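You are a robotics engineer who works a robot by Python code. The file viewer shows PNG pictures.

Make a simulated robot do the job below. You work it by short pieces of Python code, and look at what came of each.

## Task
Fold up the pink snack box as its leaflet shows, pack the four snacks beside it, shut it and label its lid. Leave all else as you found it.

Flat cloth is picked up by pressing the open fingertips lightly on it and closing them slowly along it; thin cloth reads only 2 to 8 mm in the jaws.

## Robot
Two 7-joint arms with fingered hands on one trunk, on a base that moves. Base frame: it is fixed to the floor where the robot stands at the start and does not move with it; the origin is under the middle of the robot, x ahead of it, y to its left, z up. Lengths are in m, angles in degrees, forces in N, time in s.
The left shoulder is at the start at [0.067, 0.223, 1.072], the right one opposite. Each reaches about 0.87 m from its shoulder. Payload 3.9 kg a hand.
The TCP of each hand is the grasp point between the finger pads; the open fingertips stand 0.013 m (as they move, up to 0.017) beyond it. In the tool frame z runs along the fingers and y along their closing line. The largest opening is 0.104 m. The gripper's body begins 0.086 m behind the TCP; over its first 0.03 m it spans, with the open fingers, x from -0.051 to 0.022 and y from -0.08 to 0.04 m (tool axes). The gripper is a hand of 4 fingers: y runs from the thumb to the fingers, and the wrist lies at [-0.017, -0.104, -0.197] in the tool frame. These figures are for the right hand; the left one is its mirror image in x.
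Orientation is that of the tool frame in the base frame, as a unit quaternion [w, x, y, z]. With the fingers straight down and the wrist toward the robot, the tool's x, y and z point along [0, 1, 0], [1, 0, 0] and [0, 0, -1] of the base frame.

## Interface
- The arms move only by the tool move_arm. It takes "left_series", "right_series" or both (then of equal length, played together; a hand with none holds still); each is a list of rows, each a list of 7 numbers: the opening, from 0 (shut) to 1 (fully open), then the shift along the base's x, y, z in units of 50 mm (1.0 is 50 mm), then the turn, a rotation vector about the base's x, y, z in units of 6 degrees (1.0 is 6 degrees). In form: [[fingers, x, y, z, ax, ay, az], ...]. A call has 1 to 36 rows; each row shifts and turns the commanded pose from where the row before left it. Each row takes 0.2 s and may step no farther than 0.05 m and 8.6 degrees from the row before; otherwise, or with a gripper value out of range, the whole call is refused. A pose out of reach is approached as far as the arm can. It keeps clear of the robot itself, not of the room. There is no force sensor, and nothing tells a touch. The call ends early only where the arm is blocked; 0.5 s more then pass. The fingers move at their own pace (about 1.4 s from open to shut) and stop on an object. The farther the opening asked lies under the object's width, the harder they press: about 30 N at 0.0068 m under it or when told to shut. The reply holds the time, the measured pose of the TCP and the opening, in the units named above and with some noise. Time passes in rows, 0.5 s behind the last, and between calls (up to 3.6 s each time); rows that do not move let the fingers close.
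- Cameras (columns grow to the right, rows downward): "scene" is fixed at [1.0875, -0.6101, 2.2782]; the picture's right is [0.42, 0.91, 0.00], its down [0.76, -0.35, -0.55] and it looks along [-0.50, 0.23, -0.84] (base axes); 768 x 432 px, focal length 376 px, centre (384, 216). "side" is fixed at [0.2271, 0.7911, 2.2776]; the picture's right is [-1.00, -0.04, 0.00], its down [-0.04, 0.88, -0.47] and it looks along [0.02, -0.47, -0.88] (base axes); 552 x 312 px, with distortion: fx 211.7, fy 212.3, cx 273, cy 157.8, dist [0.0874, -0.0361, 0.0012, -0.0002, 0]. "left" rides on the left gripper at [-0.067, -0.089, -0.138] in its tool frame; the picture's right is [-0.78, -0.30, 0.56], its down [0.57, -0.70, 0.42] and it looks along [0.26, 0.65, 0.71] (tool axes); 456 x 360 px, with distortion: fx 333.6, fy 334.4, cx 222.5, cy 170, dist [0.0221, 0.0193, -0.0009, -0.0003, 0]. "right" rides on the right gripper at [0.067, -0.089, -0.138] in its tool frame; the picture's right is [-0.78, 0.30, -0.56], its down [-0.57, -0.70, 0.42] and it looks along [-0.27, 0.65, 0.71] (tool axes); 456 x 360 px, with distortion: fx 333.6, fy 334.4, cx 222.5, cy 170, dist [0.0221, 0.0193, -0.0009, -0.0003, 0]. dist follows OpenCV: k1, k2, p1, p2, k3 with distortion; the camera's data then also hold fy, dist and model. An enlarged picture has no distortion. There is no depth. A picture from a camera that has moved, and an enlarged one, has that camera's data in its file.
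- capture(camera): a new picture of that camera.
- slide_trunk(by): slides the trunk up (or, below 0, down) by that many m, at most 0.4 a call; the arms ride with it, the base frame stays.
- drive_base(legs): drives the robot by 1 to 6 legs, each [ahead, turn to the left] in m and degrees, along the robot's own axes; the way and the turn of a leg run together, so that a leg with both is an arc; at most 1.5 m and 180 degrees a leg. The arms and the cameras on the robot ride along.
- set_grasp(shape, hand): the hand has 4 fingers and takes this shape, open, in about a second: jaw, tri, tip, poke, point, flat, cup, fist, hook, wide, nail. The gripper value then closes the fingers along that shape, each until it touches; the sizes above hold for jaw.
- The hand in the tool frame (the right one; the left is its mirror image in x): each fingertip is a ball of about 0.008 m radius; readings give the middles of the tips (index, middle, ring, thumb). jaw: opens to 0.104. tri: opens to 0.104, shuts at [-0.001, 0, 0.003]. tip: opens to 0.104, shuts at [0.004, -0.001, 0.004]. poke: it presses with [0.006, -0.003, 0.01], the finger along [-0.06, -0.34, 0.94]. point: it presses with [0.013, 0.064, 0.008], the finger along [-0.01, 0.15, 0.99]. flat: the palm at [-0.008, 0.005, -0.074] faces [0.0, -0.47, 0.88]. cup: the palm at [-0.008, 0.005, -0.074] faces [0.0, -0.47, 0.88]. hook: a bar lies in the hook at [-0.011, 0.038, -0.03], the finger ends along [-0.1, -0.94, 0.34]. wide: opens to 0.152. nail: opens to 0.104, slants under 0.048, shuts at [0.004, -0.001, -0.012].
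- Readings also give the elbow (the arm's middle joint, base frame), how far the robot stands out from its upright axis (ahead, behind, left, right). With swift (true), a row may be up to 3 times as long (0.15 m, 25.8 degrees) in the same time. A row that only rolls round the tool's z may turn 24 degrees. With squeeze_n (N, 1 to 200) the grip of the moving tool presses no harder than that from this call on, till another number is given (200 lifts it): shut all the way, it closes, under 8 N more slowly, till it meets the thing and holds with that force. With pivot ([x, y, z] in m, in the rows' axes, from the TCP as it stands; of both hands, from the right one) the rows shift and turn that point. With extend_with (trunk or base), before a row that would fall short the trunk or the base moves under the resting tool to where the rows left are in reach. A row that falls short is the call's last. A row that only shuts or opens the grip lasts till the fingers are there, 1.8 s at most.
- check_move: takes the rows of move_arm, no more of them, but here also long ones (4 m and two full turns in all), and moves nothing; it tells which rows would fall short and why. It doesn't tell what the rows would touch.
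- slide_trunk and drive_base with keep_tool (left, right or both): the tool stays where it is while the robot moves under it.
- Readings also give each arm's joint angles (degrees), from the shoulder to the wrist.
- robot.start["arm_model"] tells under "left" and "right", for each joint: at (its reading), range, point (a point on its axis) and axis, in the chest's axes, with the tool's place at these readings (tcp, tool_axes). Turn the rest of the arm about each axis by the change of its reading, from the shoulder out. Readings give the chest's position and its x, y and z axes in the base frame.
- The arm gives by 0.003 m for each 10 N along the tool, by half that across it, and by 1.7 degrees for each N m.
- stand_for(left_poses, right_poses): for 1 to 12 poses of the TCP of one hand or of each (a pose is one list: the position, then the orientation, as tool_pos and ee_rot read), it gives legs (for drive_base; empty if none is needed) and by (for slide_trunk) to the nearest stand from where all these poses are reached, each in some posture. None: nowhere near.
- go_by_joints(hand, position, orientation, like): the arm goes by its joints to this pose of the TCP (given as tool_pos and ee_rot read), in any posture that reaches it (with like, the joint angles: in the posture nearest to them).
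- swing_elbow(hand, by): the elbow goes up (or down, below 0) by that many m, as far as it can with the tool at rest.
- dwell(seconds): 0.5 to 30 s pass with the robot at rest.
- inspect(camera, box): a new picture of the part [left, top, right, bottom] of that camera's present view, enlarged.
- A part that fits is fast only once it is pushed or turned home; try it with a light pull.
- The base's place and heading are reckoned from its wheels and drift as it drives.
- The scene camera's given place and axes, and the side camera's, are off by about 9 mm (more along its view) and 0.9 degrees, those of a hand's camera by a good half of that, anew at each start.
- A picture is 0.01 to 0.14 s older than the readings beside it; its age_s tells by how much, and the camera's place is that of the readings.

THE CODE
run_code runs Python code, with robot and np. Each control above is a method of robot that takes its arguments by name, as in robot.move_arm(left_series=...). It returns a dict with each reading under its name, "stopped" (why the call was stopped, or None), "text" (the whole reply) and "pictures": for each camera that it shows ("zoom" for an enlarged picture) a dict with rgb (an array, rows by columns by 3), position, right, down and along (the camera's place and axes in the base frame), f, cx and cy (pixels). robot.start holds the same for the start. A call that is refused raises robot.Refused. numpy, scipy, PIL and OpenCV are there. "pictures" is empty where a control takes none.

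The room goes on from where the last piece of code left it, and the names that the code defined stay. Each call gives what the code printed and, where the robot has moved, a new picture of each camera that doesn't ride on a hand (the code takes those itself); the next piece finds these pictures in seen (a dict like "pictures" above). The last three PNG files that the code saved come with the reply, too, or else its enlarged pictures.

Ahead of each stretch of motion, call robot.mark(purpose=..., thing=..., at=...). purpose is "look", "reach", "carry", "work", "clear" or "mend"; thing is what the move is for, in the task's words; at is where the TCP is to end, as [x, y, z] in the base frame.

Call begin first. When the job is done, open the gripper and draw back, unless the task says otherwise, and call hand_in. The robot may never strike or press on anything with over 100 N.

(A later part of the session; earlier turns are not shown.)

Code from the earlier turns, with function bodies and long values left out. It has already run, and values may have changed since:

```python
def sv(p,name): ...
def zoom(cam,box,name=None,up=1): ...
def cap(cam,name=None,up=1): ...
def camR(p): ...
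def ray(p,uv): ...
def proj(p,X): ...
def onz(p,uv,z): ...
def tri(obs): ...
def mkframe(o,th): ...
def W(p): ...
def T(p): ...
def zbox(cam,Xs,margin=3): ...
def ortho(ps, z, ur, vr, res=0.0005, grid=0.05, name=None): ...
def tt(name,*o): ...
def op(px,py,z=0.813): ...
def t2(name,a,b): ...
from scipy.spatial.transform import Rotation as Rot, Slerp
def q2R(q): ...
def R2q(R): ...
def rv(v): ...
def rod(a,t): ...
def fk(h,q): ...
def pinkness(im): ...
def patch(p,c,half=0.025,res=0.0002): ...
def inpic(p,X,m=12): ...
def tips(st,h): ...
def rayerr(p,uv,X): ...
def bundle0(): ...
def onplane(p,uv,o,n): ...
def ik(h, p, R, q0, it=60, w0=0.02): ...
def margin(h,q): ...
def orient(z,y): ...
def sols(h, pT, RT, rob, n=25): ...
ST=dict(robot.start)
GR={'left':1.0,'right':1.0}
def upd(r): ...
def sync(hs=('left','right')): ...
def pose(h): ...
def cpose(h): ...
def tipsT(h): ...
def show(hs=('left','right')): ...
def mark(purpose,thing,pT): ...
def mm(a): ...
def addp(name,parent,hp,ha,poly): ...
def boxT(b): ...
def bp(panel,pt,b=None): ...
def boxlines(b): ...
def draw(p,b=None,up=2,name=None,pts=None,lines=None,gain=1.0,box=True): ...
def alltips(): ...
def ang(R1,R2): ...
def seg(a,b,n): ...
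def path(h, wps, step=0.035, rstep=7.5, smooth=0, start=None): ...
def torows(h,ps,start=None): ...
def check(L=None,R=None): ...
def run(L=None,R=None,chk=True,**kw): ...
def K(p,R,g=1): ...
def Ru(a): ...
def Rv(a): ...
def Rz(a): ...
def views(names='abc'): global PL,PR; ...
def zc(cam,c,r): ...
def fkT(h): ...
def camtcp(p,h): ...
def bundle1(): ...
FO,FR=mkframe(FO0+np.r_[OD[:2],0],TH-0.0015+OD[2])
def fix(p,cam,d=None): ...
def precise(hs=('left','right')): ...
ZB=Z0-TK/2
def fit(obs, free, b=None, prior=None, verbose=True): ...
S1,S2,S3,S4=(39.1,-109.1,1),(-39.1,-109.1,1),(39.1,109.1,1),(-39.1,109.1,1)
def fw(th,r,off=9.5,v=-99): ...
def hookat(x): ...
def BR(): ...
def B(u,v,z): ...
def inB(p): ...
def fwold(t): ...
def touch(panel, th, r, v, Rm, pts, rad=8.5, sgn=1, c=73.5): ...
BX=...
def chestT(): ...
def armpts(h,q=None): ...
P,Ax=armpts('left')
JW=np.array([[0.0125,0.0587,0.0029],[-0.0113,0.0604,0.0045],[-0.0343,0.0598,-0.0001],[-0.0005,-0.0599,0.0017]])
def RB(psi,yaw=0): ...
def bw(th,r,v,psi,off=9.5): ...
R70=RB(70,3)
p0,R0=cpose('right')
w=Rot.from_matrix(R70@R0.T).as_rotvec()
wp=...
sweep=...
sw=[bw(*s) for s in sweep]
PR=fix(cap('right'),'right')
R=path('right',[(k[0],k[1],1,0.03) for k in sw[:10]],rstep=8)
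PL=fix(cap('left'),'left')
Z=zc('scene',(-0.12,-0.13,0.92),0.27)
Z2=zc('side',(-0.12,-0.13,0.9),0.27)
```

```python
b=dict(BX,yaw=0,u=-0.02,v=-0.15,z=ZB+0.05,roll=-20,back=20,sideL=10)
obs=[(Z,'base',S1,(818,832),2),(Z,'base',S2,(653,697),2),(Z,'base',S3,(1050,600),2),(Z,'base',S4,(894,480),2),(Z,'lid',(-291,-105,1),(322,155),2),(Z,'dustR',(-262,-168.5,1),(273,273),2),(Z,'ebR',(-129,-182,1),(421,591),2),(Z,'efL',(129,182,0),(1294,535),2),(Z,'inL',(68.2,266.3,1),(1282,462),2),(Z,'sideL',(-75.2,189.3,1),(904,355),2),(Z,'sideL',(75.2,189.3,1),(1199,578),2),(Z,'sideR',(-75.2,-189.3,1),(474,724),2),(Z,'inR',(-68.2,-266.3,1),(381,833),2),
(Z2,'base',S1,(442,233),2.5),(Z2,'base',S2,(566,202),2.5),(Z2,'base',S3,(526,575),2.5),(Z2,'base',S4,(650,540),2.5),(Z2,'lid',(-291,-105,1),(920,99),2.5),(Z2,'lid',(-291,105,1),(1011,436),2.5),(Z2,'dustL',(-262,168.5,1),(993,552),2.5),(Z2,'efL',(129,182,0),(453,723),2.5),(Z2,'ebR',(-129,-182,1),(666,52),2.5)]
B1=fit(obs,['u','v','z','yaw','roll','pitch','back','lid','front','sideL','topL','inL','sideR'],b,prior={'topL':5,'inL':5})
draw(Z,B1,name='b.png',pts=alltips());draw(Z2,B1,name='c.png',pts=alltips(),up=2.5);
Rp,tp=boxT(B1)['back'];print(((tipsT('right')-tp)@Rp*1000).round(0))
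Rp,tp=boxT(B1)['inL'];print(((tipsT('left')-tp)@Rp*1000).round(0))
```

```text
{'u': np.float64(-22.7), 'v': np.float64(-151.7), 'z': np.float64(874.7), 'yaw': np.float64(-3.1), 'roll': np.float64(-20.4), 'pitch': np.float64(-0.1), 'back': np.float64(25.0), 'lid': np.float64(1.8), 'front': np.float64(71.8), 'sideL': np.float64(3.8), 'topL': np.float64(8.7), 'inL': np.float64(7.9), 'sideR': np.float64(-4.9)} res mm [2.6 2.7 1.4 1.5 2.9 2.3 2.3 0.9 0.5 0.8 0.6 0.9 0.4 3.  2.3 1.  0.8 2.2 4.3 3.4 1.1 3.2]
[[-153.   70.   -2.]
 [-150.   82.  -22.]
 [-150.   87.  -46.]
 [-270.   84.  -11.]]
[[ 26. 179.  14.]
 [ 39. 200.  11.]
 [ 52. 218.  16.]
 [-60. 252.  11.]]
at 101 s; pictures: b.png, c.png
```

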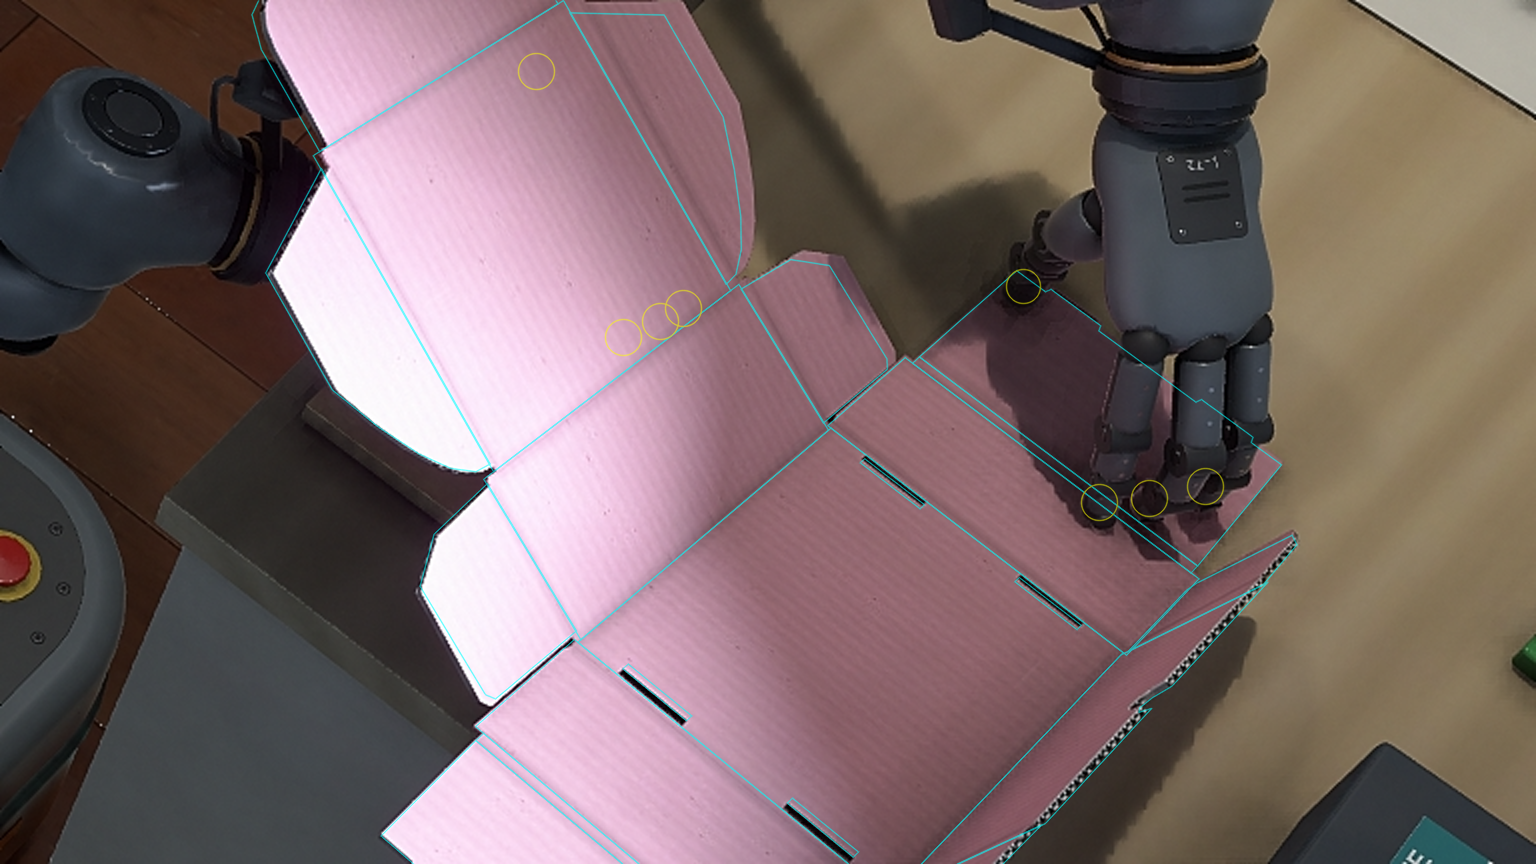

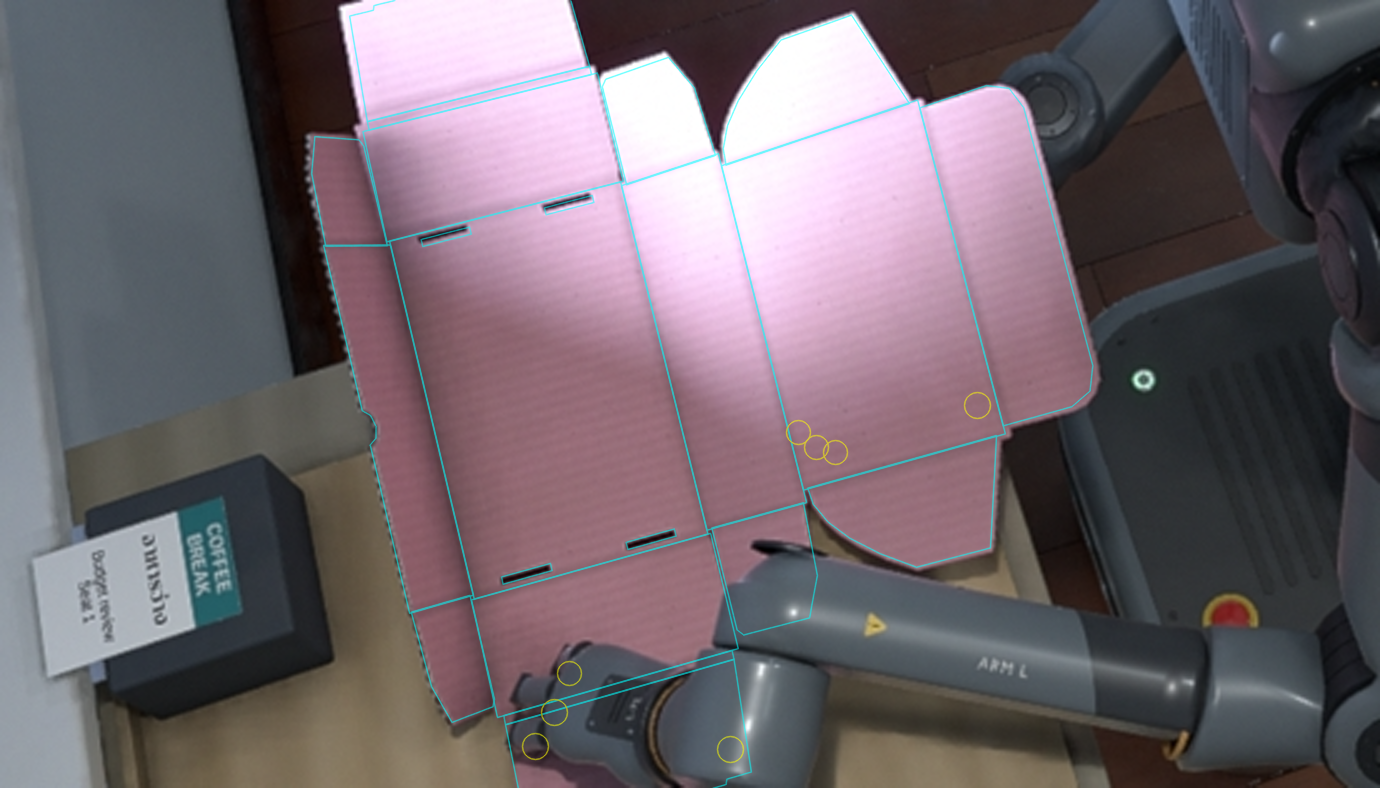

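```python
lc=bp('inL',(0,195),B1);print(lc)
BX.update(yaw=-3.1,back=25);c=lc-BR()@np.array([0,0.195,0]);BX.update(u=c[0],v=c[1]);print(c)
k=bw(26,175,86,86)
mark('mend','back wall of the snack box',k[0])
run(R=path('right',[(k[0],k[1],1,0.014)],rstep=4));show();print(inB(alltips()).round(0))
PL=fix(cap('left'),'left');draw(PL,name='a.png',pts=alltips(),up=2.5);Z=zc('scene',(-0.1,-0.13,0.88),0.3);draw(Z,name='b.png',pts=alltips());Z2=zc('side',(-0.1,-0.13,0.9),0.27);draw(Z2,name='c.png',pts=alltips(),up=2.5);
```

```text
[-0.0129  0.0327  0.8125]
[-0.0234 -0.162   0.8125]
t 103.2 stopped None robot [0.1648, 0.0657, 22.0] chest [0.1644, 0.0647, 1.2018]
left jaw p [-0.0275  0.0629  0.826 ] err mm [ 2.   0.4 10.2] rot err [ 0.5 -0.3 -0.3] w 0.0884 q [8.2, 33.9, -16.5, 109.8, 42.6, -66.7, -10.9] elb [-0.44  0.23  0.96]
   tips [[4.4, 25.1, 821.7], [25.2, 34.8, 823.9], [41.0, 53.7, 828.2], [-71.8, 97.8, 823.6]]
right jaw p [-0.3108 -0.0662  0.8643] err mm [ 0.3  0.1 -0.8] rot err [ 0.  0. -0.] w 0.1011 q [2.3, 47.3, -70.0, 108.1, -130.7, -31.9, -120.4] elb [-0.49 -0.57  0.99]
   tips [[-262.9, -61.3, 878.1], [-250.6, -62.7, 857.5], [-248.6, -67.4, 833.6], [-371.0, -64.8, 860.4]]
[[  18.  188.    8.]
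 [  38.  199.   10.]
 [  53.  219.   15.]
 [ -62.  257.   10.]
 [-245.   88.   65.]
 [-232.   87.   44.]
 [-230.   82.   20.]
 [-352.   78.   47.]]
at 105 s; pictures: scene, side, a.png, b.png, c.png
```

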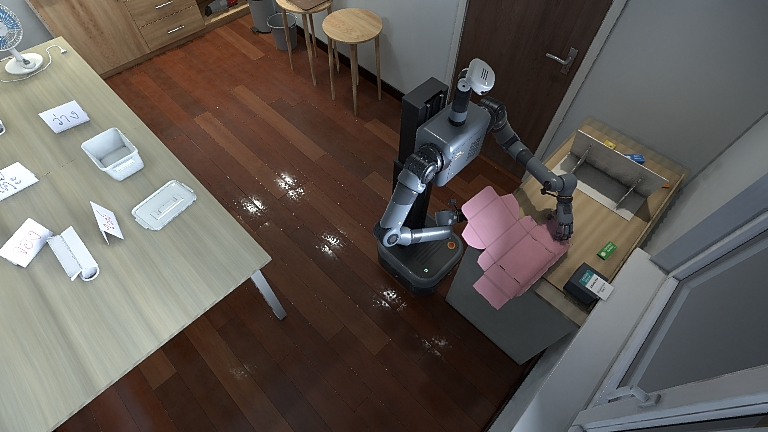

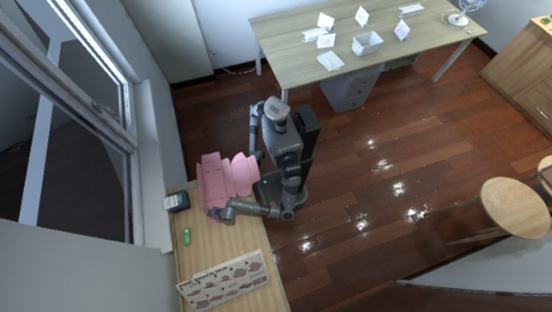

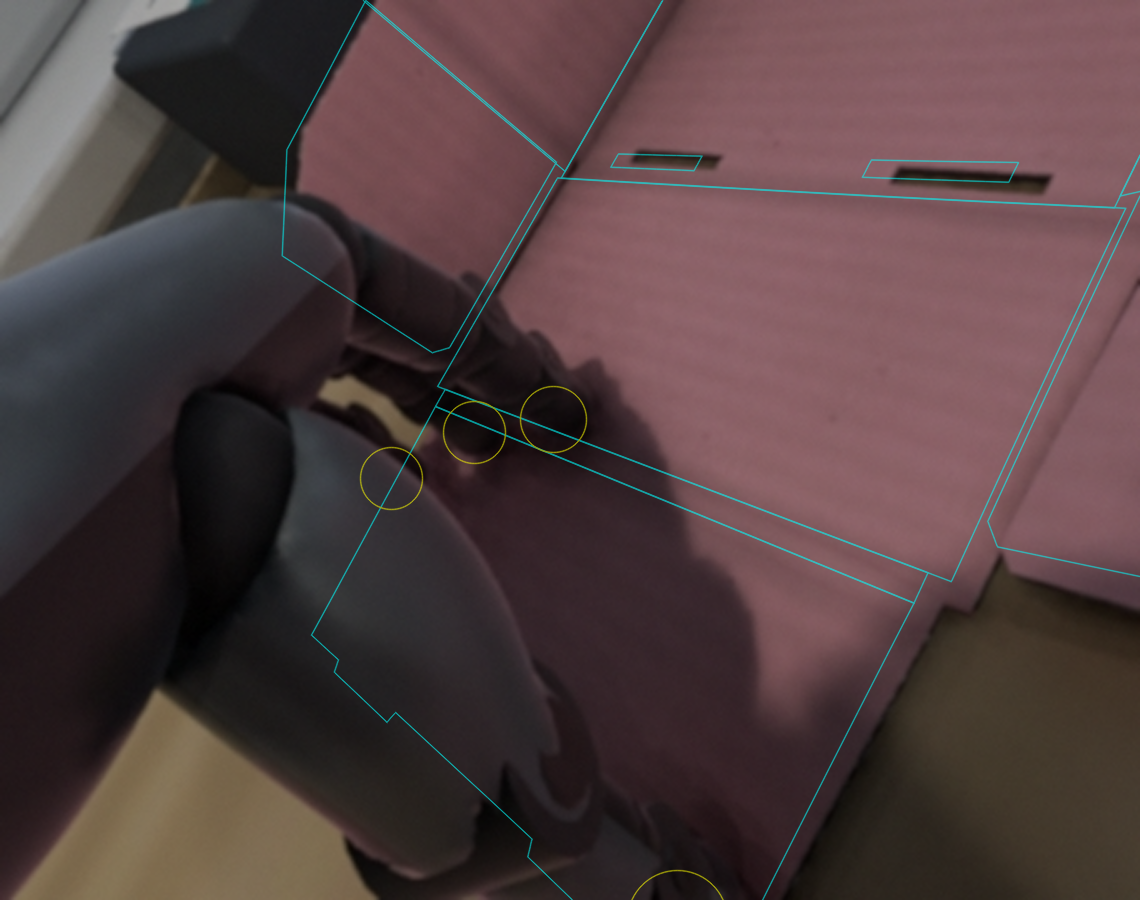

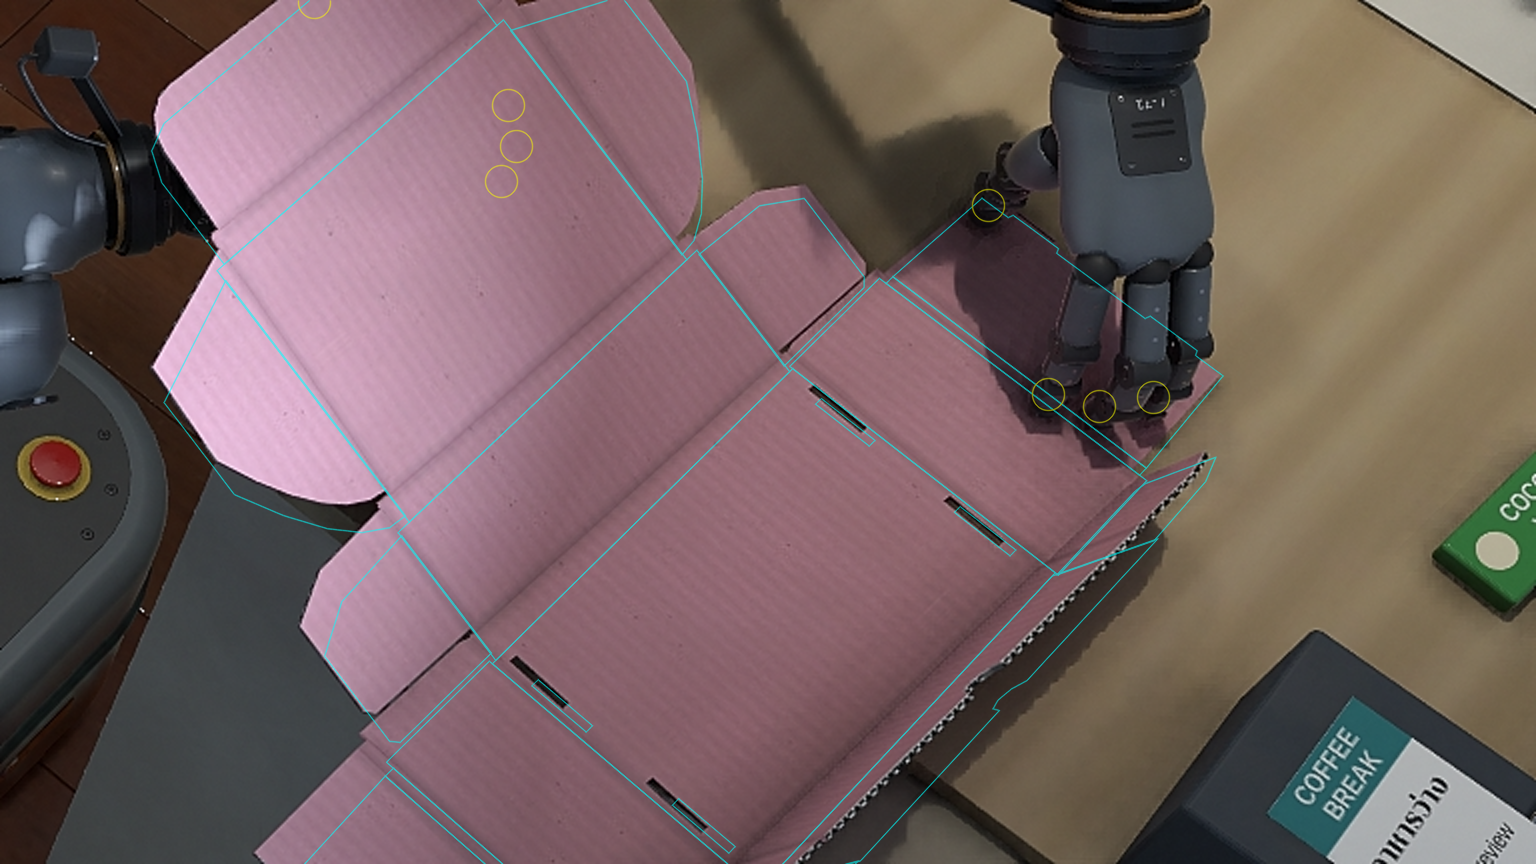

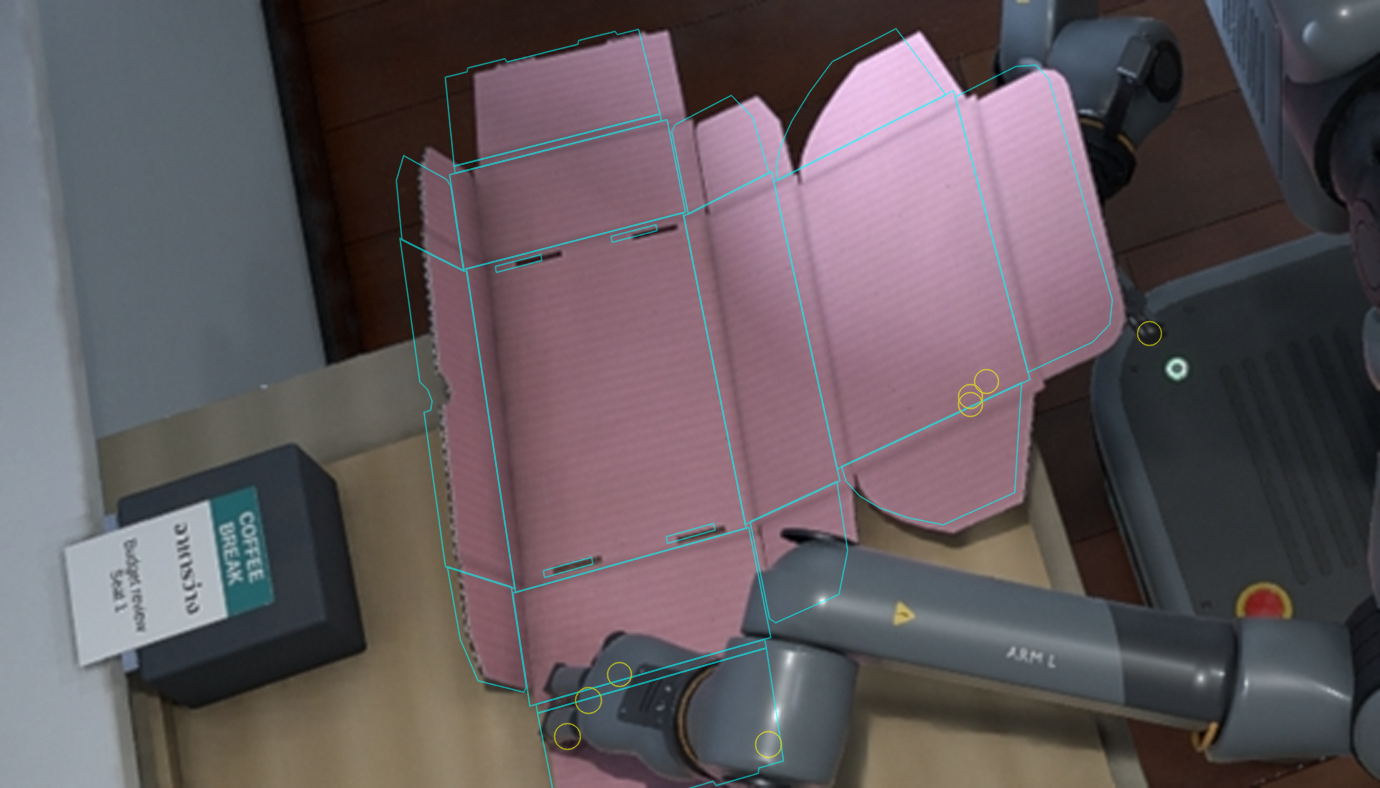

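```python
obs=[(Z,'base',S1,(677,804),2),(Z,'base',S2,(540,682),2),(Z,'base',S3,(974,520),2),(Z,'base',S4,(838,408),2),(Z,'lid',(-291,-105,1),(214,235),2),(Z,'dustR',(-262,-168.5,1),(153,367),2),(Z,'ebR',(-129,-182,1),(301,626),2),(Z,'efL',(129,182,0),(1205,455),2),(Z,'inL',(68.2,266.3,1),(1217,375),2),(Z,'sideL',(-75.2,189.3,1),(879,269),2),(Z,'sideR',(-75.2,-189.3,1),(362,734),2),(Z,'inR',(-68.2,-266.3,1),(255,851),2),
(Z2,'base',S1,(538,259),2.5),(Z2,'base',S2,(654,232),2.5),(Z2,'base',S3,(577,565),2.5),(Z2,'base',S4,(701,535),2.5),(Z2,'lid',(-291,-105,1),(975,95),2.5),(Z2,'lid',(-291,105,1),(1044,385),2.5),(Z2,'dustL',(-262,168.5,1),(1026,500),2.5),(Z2,'efL',(129,182,0),(484,682),2.5),(Z2,'ebR',(-129,-182,1),(757,96),2.5),(Z2,'inR',(-68.2,-266.3,1),(668,31),2.5)]
B1=fit(obs,['u','v','z','yaw','roll','pitch','back','lid','front','sideL','topL','inL','sideR'],BX,prior={'topL':2,'inL':2})
Rp,tp=boxT(B1)['lid'];print(((tipsT('right')-tp)@Rp*1000).round(0))
Rp,tp=boxT(B1)['inL'];print(((tipsT('left')-tp)@Rp*1000).round(0))
print(ST['right_fingertips'],ST['left_fingertips'])
PR=fix(cap('right'),'right');draw(PR,B1,name='a.png',pts=alltips(),up=2.5,gain=1.8);Zl=zc('scene',(-0.02,0.06,0.83),0.1);draw(Zl,B1,name='b.png',box=False);
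```

```text
{'u': np.float64(-33.7), 'v': np.float64(-159.7), 'z': np.float64(813.4), 'yaw': np.float64(-4.8), 'roll': np.float64(0.2), 'pitch': np.float64(1.6), 'back': np.float64(20.0), 'lid': np.float64(5.7), 'front': np.float64(71.8), 'sideL': np.float64(-1.8), 'topL': np.float64(1.1), 'inL': np.float64(1.0), 'sideR': np.float64(-3.1)} res mm [0.4 1.2 1.  0.6 1.6 0.1 1.1 0.5 0.5 1.8 0.6 1.1 0.8 0.5 1.3 1.1 0.7 2.3 1.5 2.7 0.2 0.7]
[[-248.   79.  -12.]
 [-227.   78.  -25.]
 [-214.   74.  -45.]
 [-335.   66.  -77.]]
[[ 22. 188.  11.]
 [ 42. 199.  13.]
 [ 56. 219.  18.]
 [-60. 254.  10.]]
[[0.0104, 0.0487, 0.005], [-0.011, 0.0596, 0.0036], [-0.0349, 0.0599, -0.0011], [0.0003, -0.0604, 0.0013]] [[-0.0104, 0.0482, 0.0054], [0.01, 0.0588, 0.0037], [0.0347, 0.0598, -0.0003], [0.0005, -0.0565, 0.001]]
at 108 s; pictures: a.png, b.png
```

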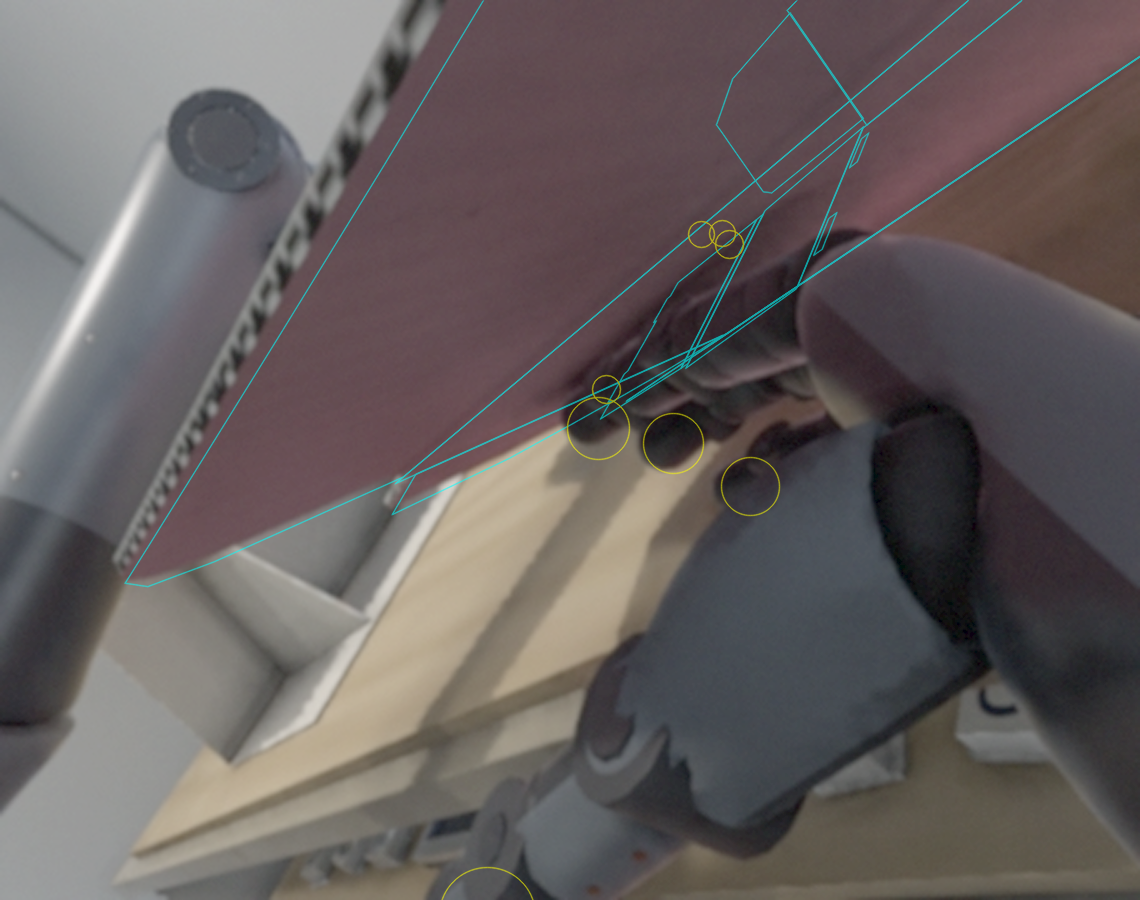

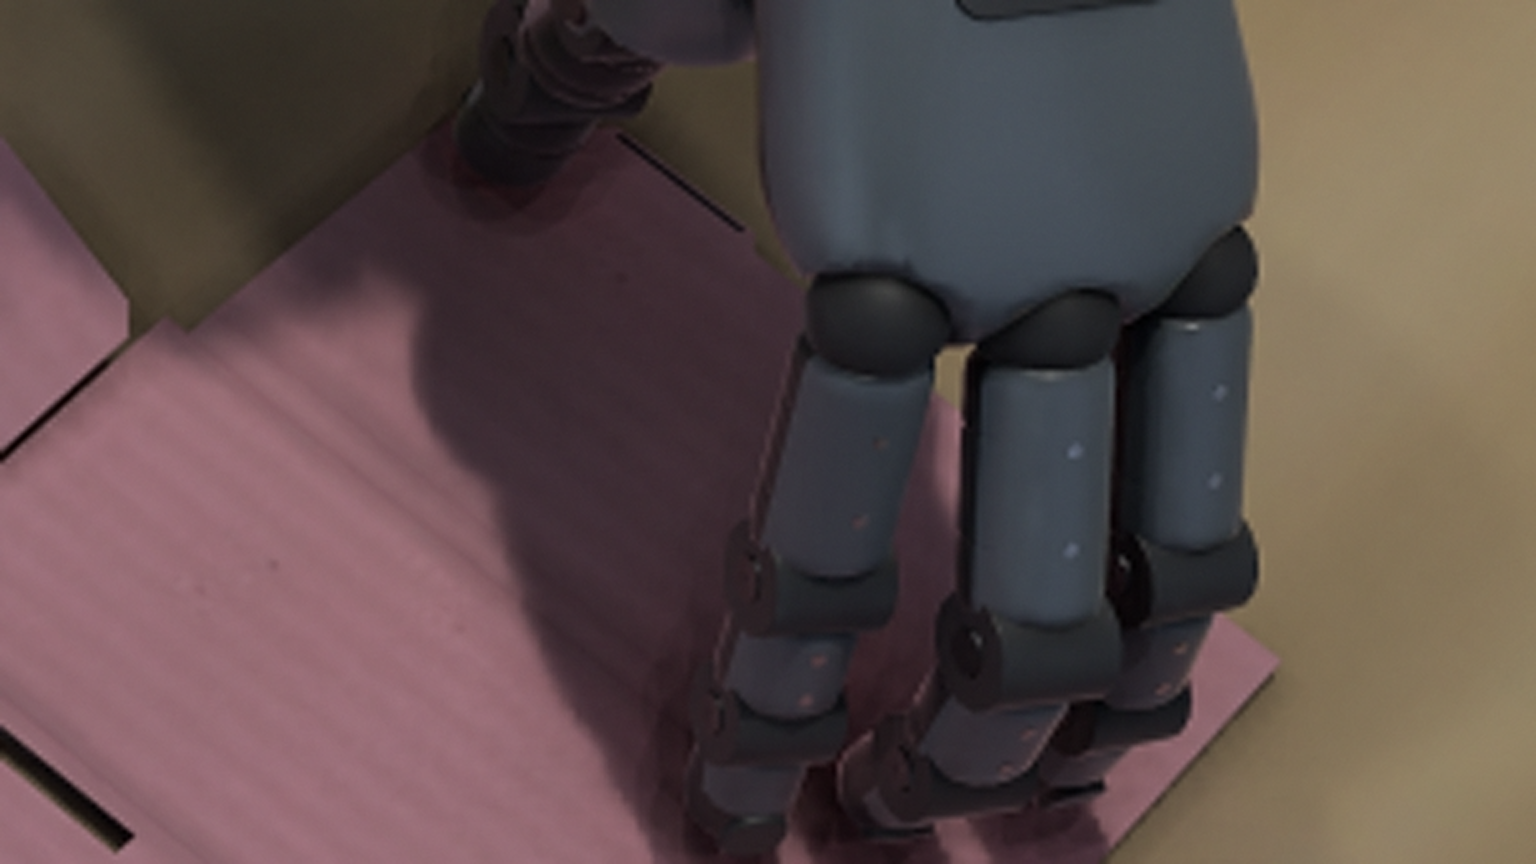

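```python
BX.update(u=-0.0337,v=-0.1597,yaw=-4.8,back=20,lid=5.7)
def RB2(psi,gam=0,yaw=3):
    Rm=RB(psi,yaw);return Rm@rod([0,1,0],np.radians(-gam))
def lw(th,ph,d,v,psi,gam=0,off=9.5,tip=None):
    b=dict(BX,back=th,lid=ph);Rm=RB2(psi,gam);return K(bp('lid',(-146.7-d,v,-off),b)-Rm@(JW[0] if tip is None else tip),Rm)
tipc=np.array([0.0115,0.053,0.004])
st1=[(24,7.5,101,82,86),(32,11,101,84,87),(41,15,101,85,90),(50,19,99,86,96),(60,21,86,86,104)]
ks=[lw(*s,tip=tipc) for s in st1]
print(RB2(90,15)[:,2])
for k in ks: print(inB(k[0]+JW@k[1].T).round(0).tolist())
mark('work','back wall of the snack box',ks[-1][0])
run(R=path('right',[(k[0],k[1],1,0.02) for k in ks]));show();print(inB(alltips()).round(0));print(ST['right_fingertips'],ST['left_fingertips'])
BX.update(back=60,lid=21)
PL=fix(cap('left'),'left');draw(PL,name='a.png',pts=alltips(),up=2.5);Z=zc('scene',(-0.1,-0.13,0.92),0.3);draw(Z,name='b.png',pts=alltips());Z2=zc('side',(-0.1,-0.13,0.92),0.27);draw(Z2,name='c.png',pts=alltips(),up=2.5);
```

```text
[ 0.0303  0.9654 -0.2588]
[[-226.0, 81.0, 76.0], [-223.0, 83.0, 52.0], [-221.0, 78.0, 29.0], [-343.0, 74.0, 55.0]]
[[-210.0, 83.0, 102.0], [-207.0, 85.0, 78.0], [-207.0, 80.0, 55.0], [-328.0, 76.0, 83.0]]
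[[-187.0, 84.0, 127.0], [-186.0, 86.0, 104.0], [-186.0, 81.0, 81.0], [-306.0, 77.0, 114.0]]
[[-159.0, 85.0, 145.0], [-160.0, 87.0, 122.0], [-163.0, 82.0, 99.0], [-278.0, 78.0, 145.0]]
[[-127.0, 85.0, 146.0], [-131.0, 87.0, 123.0], [-137.0, 82.0, 101.0], [-245.0, 78.0, 163.0]]
t 110.2 stopped None robot [0.1648, 0.0657, 22.0] chest [0.1639, 0.0646, 1.2018]
left jaw p [-0.0279  0.0632  0.8262] err mm [ 1.6  0.8 10.4] rot err [ 0.6 -0.3 -0.2] w 0.0911 q [8.1, 33.9, -16.6, 109.9, 42.2, -66.7, -10.7] elb [-0.44  0.23  0.97]
   tips [[11.3, 18.6, 824.3], [26.5, 35.8, 824.4], [40.6, 54.3, 828.4], [-72.3, 96.2, 823.7]]
right jaw p [-0.2129 -0.0645  0.9634] err mm [0.4 0.6 1.4] rot err [-0.2  0.   0.2] w 0.1023 q [-15.8, 29.0, -35.8, 121.3, -112.9, 16.3, -133.0] elb [-0.57 -0.5   0.94]
   tips [[-156.4, -62.3, 962.2], [-157.7, -62.6, 938.3], [-163.3, -67.2, 915.0], [-271.4, -61.5, 978.3]]
[[  30.  181.   11.]
 [  44.  200.   11.]
 [  56.  219.   15.]
 [ -60.  252.   10.]
 [-130.   87.  149.]
 [-132.   86.  125.]
 [-137.   81.  102.]
 [-245.   78.  165.]]
[[0.0125, 0.055, 0.0038], [-0.011, 0.0596, 0.0036], [-0.0349, 0.0599, -0.0011], [0.0003, -0.0604, 0.0013]] [[-0.0115, 0.0582, 0.0032], [0.0114, 0.0598, 0.0034], [0.0347, 0.0598, -0.0003], [-0.001, -0.0553, 0.0012]]
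at 112 s; pictures: scene, side, a.png, b.png, c.png
```

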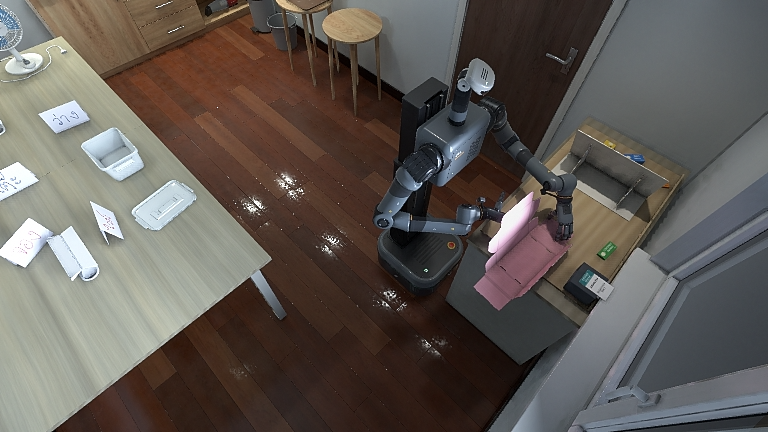

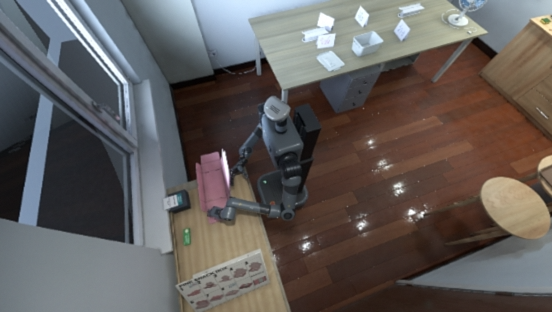

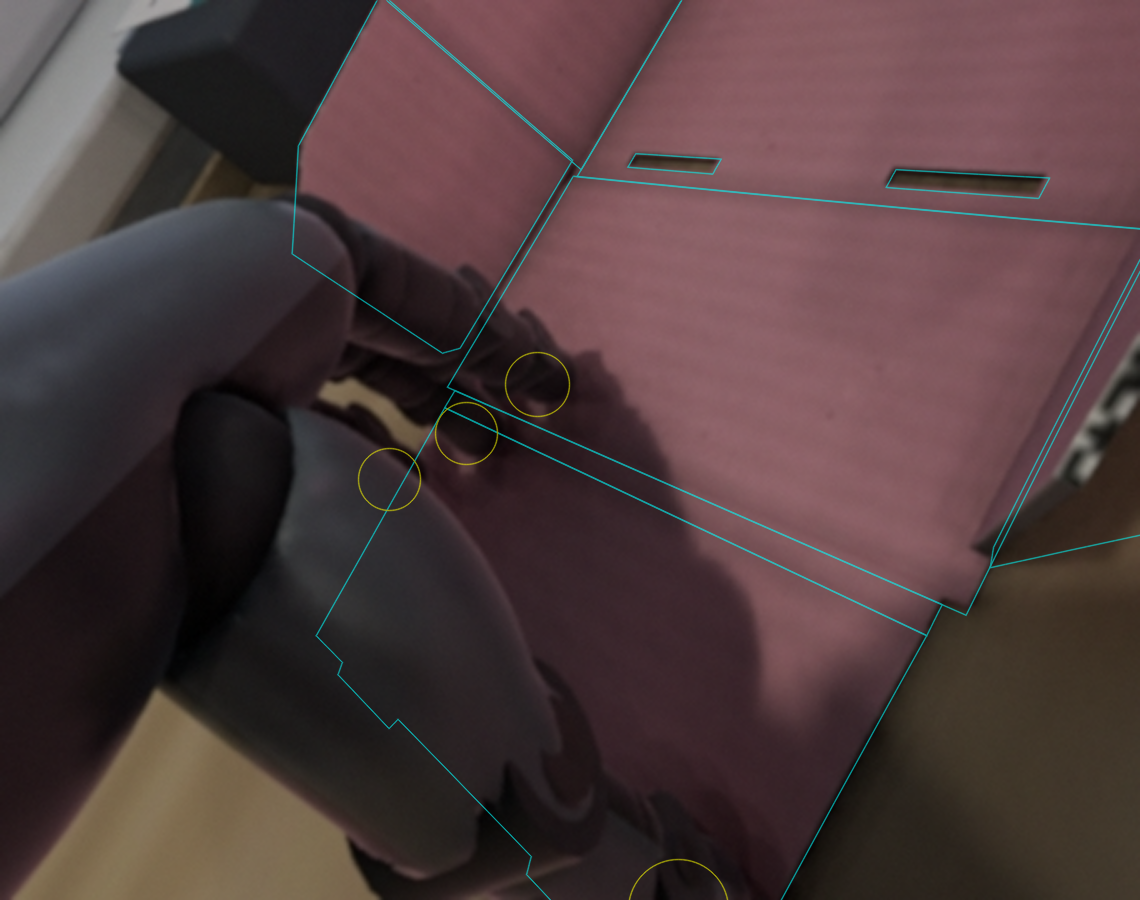

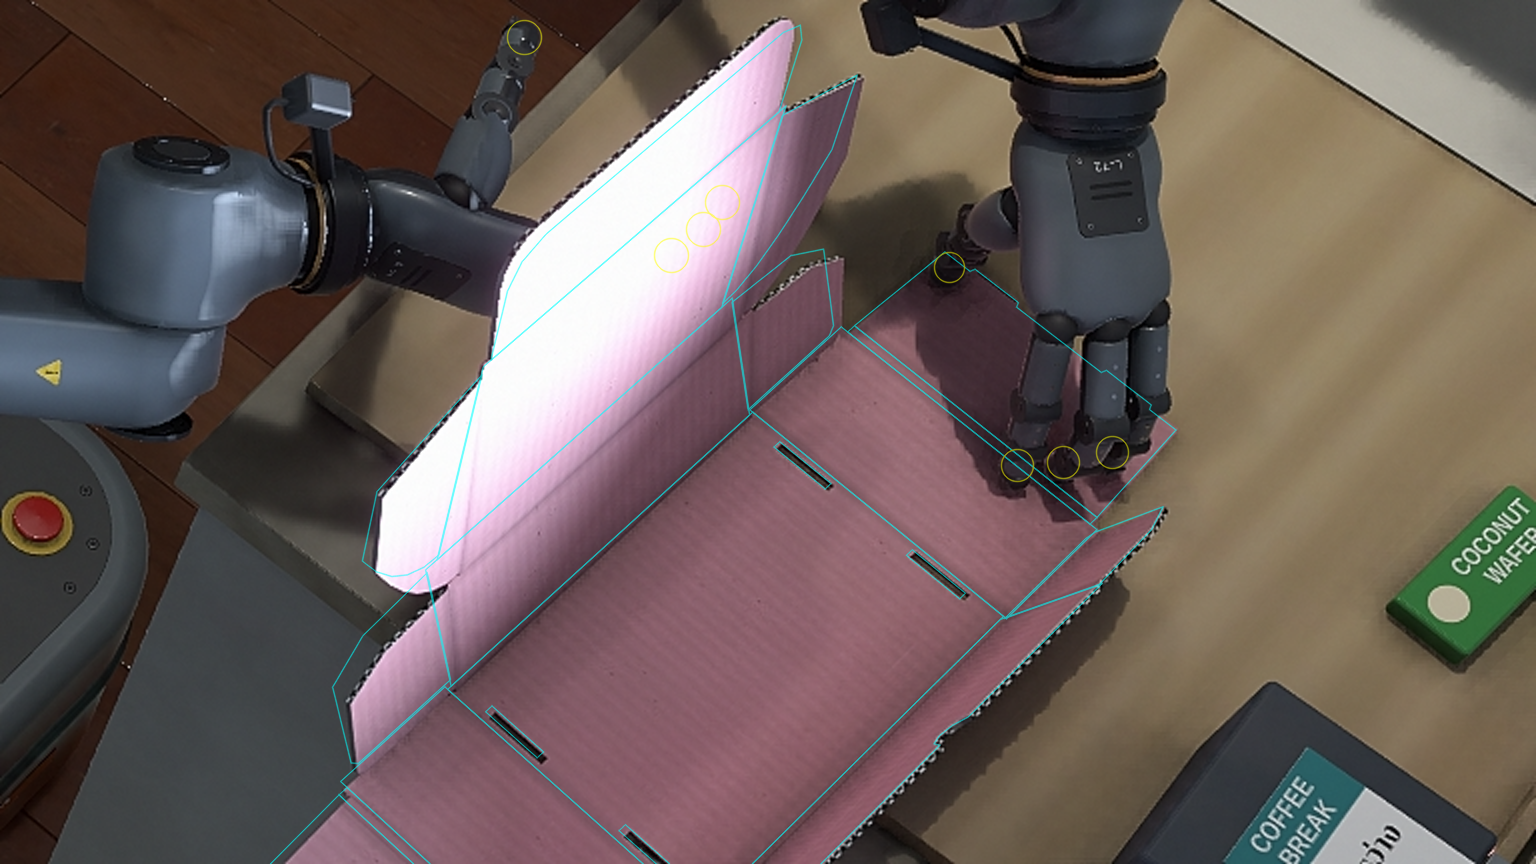

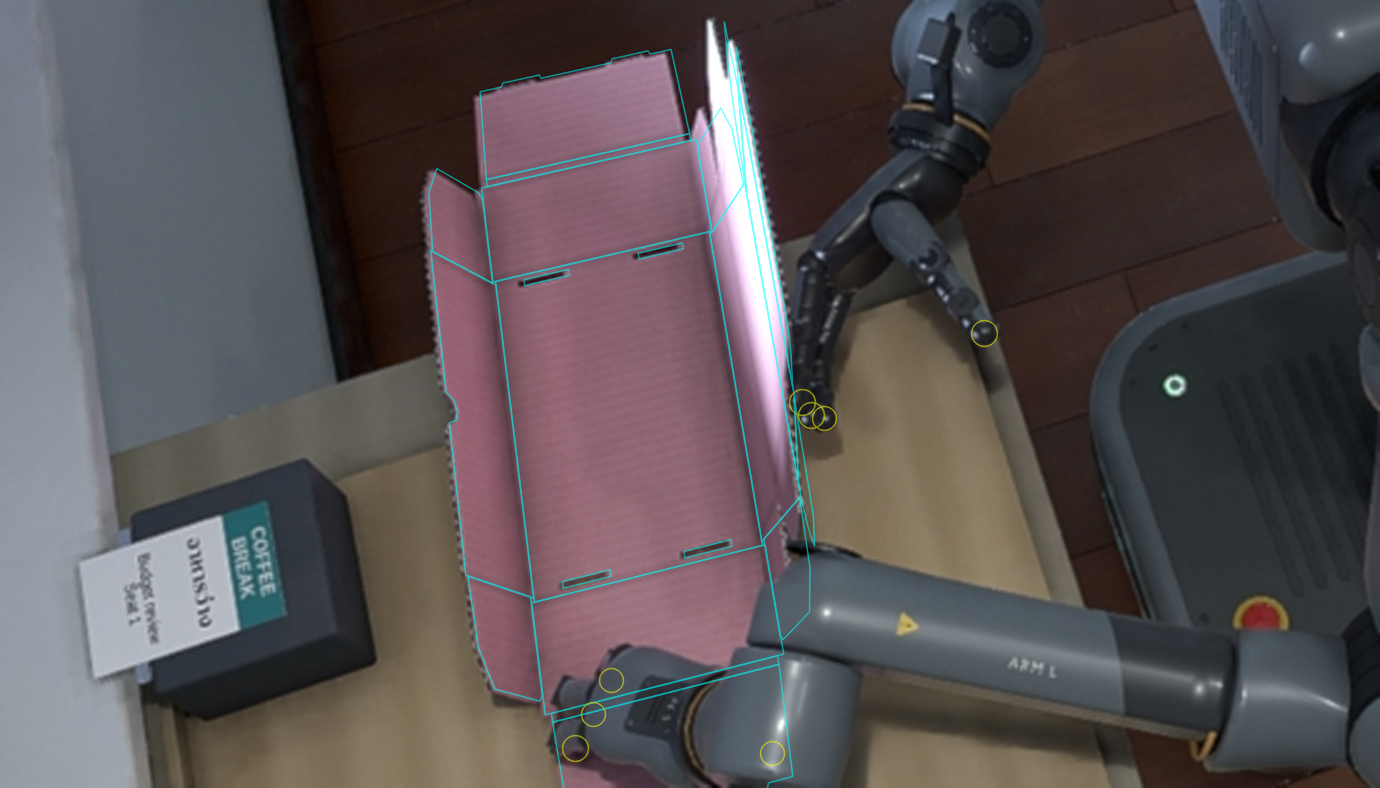

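```python
obs=[(Z,'base',S2,(518,734),2),(Z,'base',S3,(939,574),2),(Z,'base',S4,(806,466),2),(Z,'dustL',(-262,168.5,0),(861,76),2),(Z,'dustR',(-262,-168.5,0),(379,492),2),(Z,'ebR',(-129,-182,0),(349,702),2),(Z,'ebL',(-129,182,0),(840,258),2),(Z,'efL',(129,182,0),(1165,510),2),
(Z2,'base',S1,(543,279),2.5),(Z2,'base',S2,(658,252),2.5),(Z2,'base',S3,(586,580),2.5),(Z2,'base',S4,(707,549),2.5),(Z2,'ebR',(-129,-182,0),(701,108),2.5),(Z2,'dustR',(-262,-168.5,0),(711,18),2.5)]
BX=fit(obs,['u','v','yaw','back','lid','front'],BX)
Rp,tp=boxT(BX)['lid'];print(((tipsT('right')-tp)@Rp*1000).round(0))
P,Ax=armpts('left');print(inB(P).round(0),Ax[5]@BR())
p,Rm=pose('left');print('cam',inB(p+Rm@np.array([-0.071,-0.099,-0.157])),'mcp',inB(p+Rm@np.array([-0.0175,0.028,-0.08])))
```

```text
{'u': np.float64(-32.2), 'v': np.float64(-159.9), 'yaw': np.float64(-4.4), 'back': np.float64(69.9), 'lid': np.float64(6.3), 'front': np.float64(70.2)} res mm [0.5 0.8 1.4 0.9 2.9 1.6 0.7 0.8 0.7 1.2 0.9 0.8 0.8 2.8]
[[-232.   88.  -12.]
 [-209.   87.  -19.]
 [-188.   82.  -30.]
 [-275.   80. -120.]]
[[-490.  126.  389.]
 [-493.  196.  389.]
 [-484.  245.  318.]
 [-437.  353.  151.]
 [-327.  325.  155.]
 [ -95.  292.  207.]
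 [ -66.  274.  164.]] [-0.4165 -0.9035  0.1013]
cam [-138.6276  218.0711  166.4188] mcp [ -1.06   193.0646  93.138 ]
at 112 s; pictures: none, as the robot has not moved
```

```python
tipc=np.array([0.0125,0.0562,0.0038])
st2=[(78,6.5,82,87,108),(88,7,76,86,114),(98,7.5,70,86,122),(108,8,64,86,130),(117,8,60,86,138),(125,8,57,86,145),(131,8,55,86,150)]
ks=[lw(*s,off=11,tip=tipc) for s in st2]
mark('work','back wall of the snack box',ks[-1][0])
run(R=path('right',[(k[0],k[1],1,0.028) for k in ks],rstep=8.3));show();print(inB(alltips()).round(0));print(ST['right_fingertips'])
BX.update(back=131,lid=8)
PL=fix(cap('left'),'left');draw(PL,name='a.png',pts=alltips(),up=2.5);Z=zc('scene',(-0.0,-0.13,0.9),0.26);draw(Z,name='b.png',pts=alltips());Z2=zc('side',(-0.0,-0.13,0.9),0.26);draw(Z2,name='c.png',pts=alltips(),up=2.5);
```

```text
t 114.9 stopped None robot [0.1648, 0.0657, 22.0] chest [0.1633, 0.0638, 1.2017]
left jaw p [-0.0278  0.0617  0.8261] err mm [ 1.7 -0.7 10.3] rot err [ 0.6 -0.3 -0.2] w 0.0898 q [8.0, 33.8, -16.6, 109.9, 42.1, -66.6, -10.6] elb [-0.44  0.23  0.96]
   tips [[11.3, 17.1, 824.2], [26.6, 34.3, 824.3], [40.7, 52.8, 828.3], [-73.2, 95.4, 824.1]]
right jaw p [-0.0564 -0.076   0.955 ] err mm [-0.5  1.6 -0.6] rot err [-0.1  0.1  0.1] w 0.1026 q [13.0, 14.2, -16.5, 98.2, -119.8, 64.3, -85.3] elb [-0.41 -0.43  0.93]
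   tips [[-18.0, -73.2, 913.5], [-36.1, -73.0, 897.8], [-56.8, -77.3, 885.7], [-86.2, -74.0, 1007.5]]
[[ 30. 180.  11.]
 [ 44. 198.  11.]
 [ 56. 218.  15.]
 [-60. 251.  11.]
 [  7.  87. 100.]
 [-11.  86.  84.]
 [-31.  80.  72.]
 [-60.  82. 194.]]
[[0.0125, 0.055, 0.0038], [-0.011, 0.0596, 0.0036], [-0.0349, 0.0599, -0.0011], [0.0003, -0.0604, 0.0013]]
at 117 s; pictures: scene, side, a.png, b.png, c.png
```

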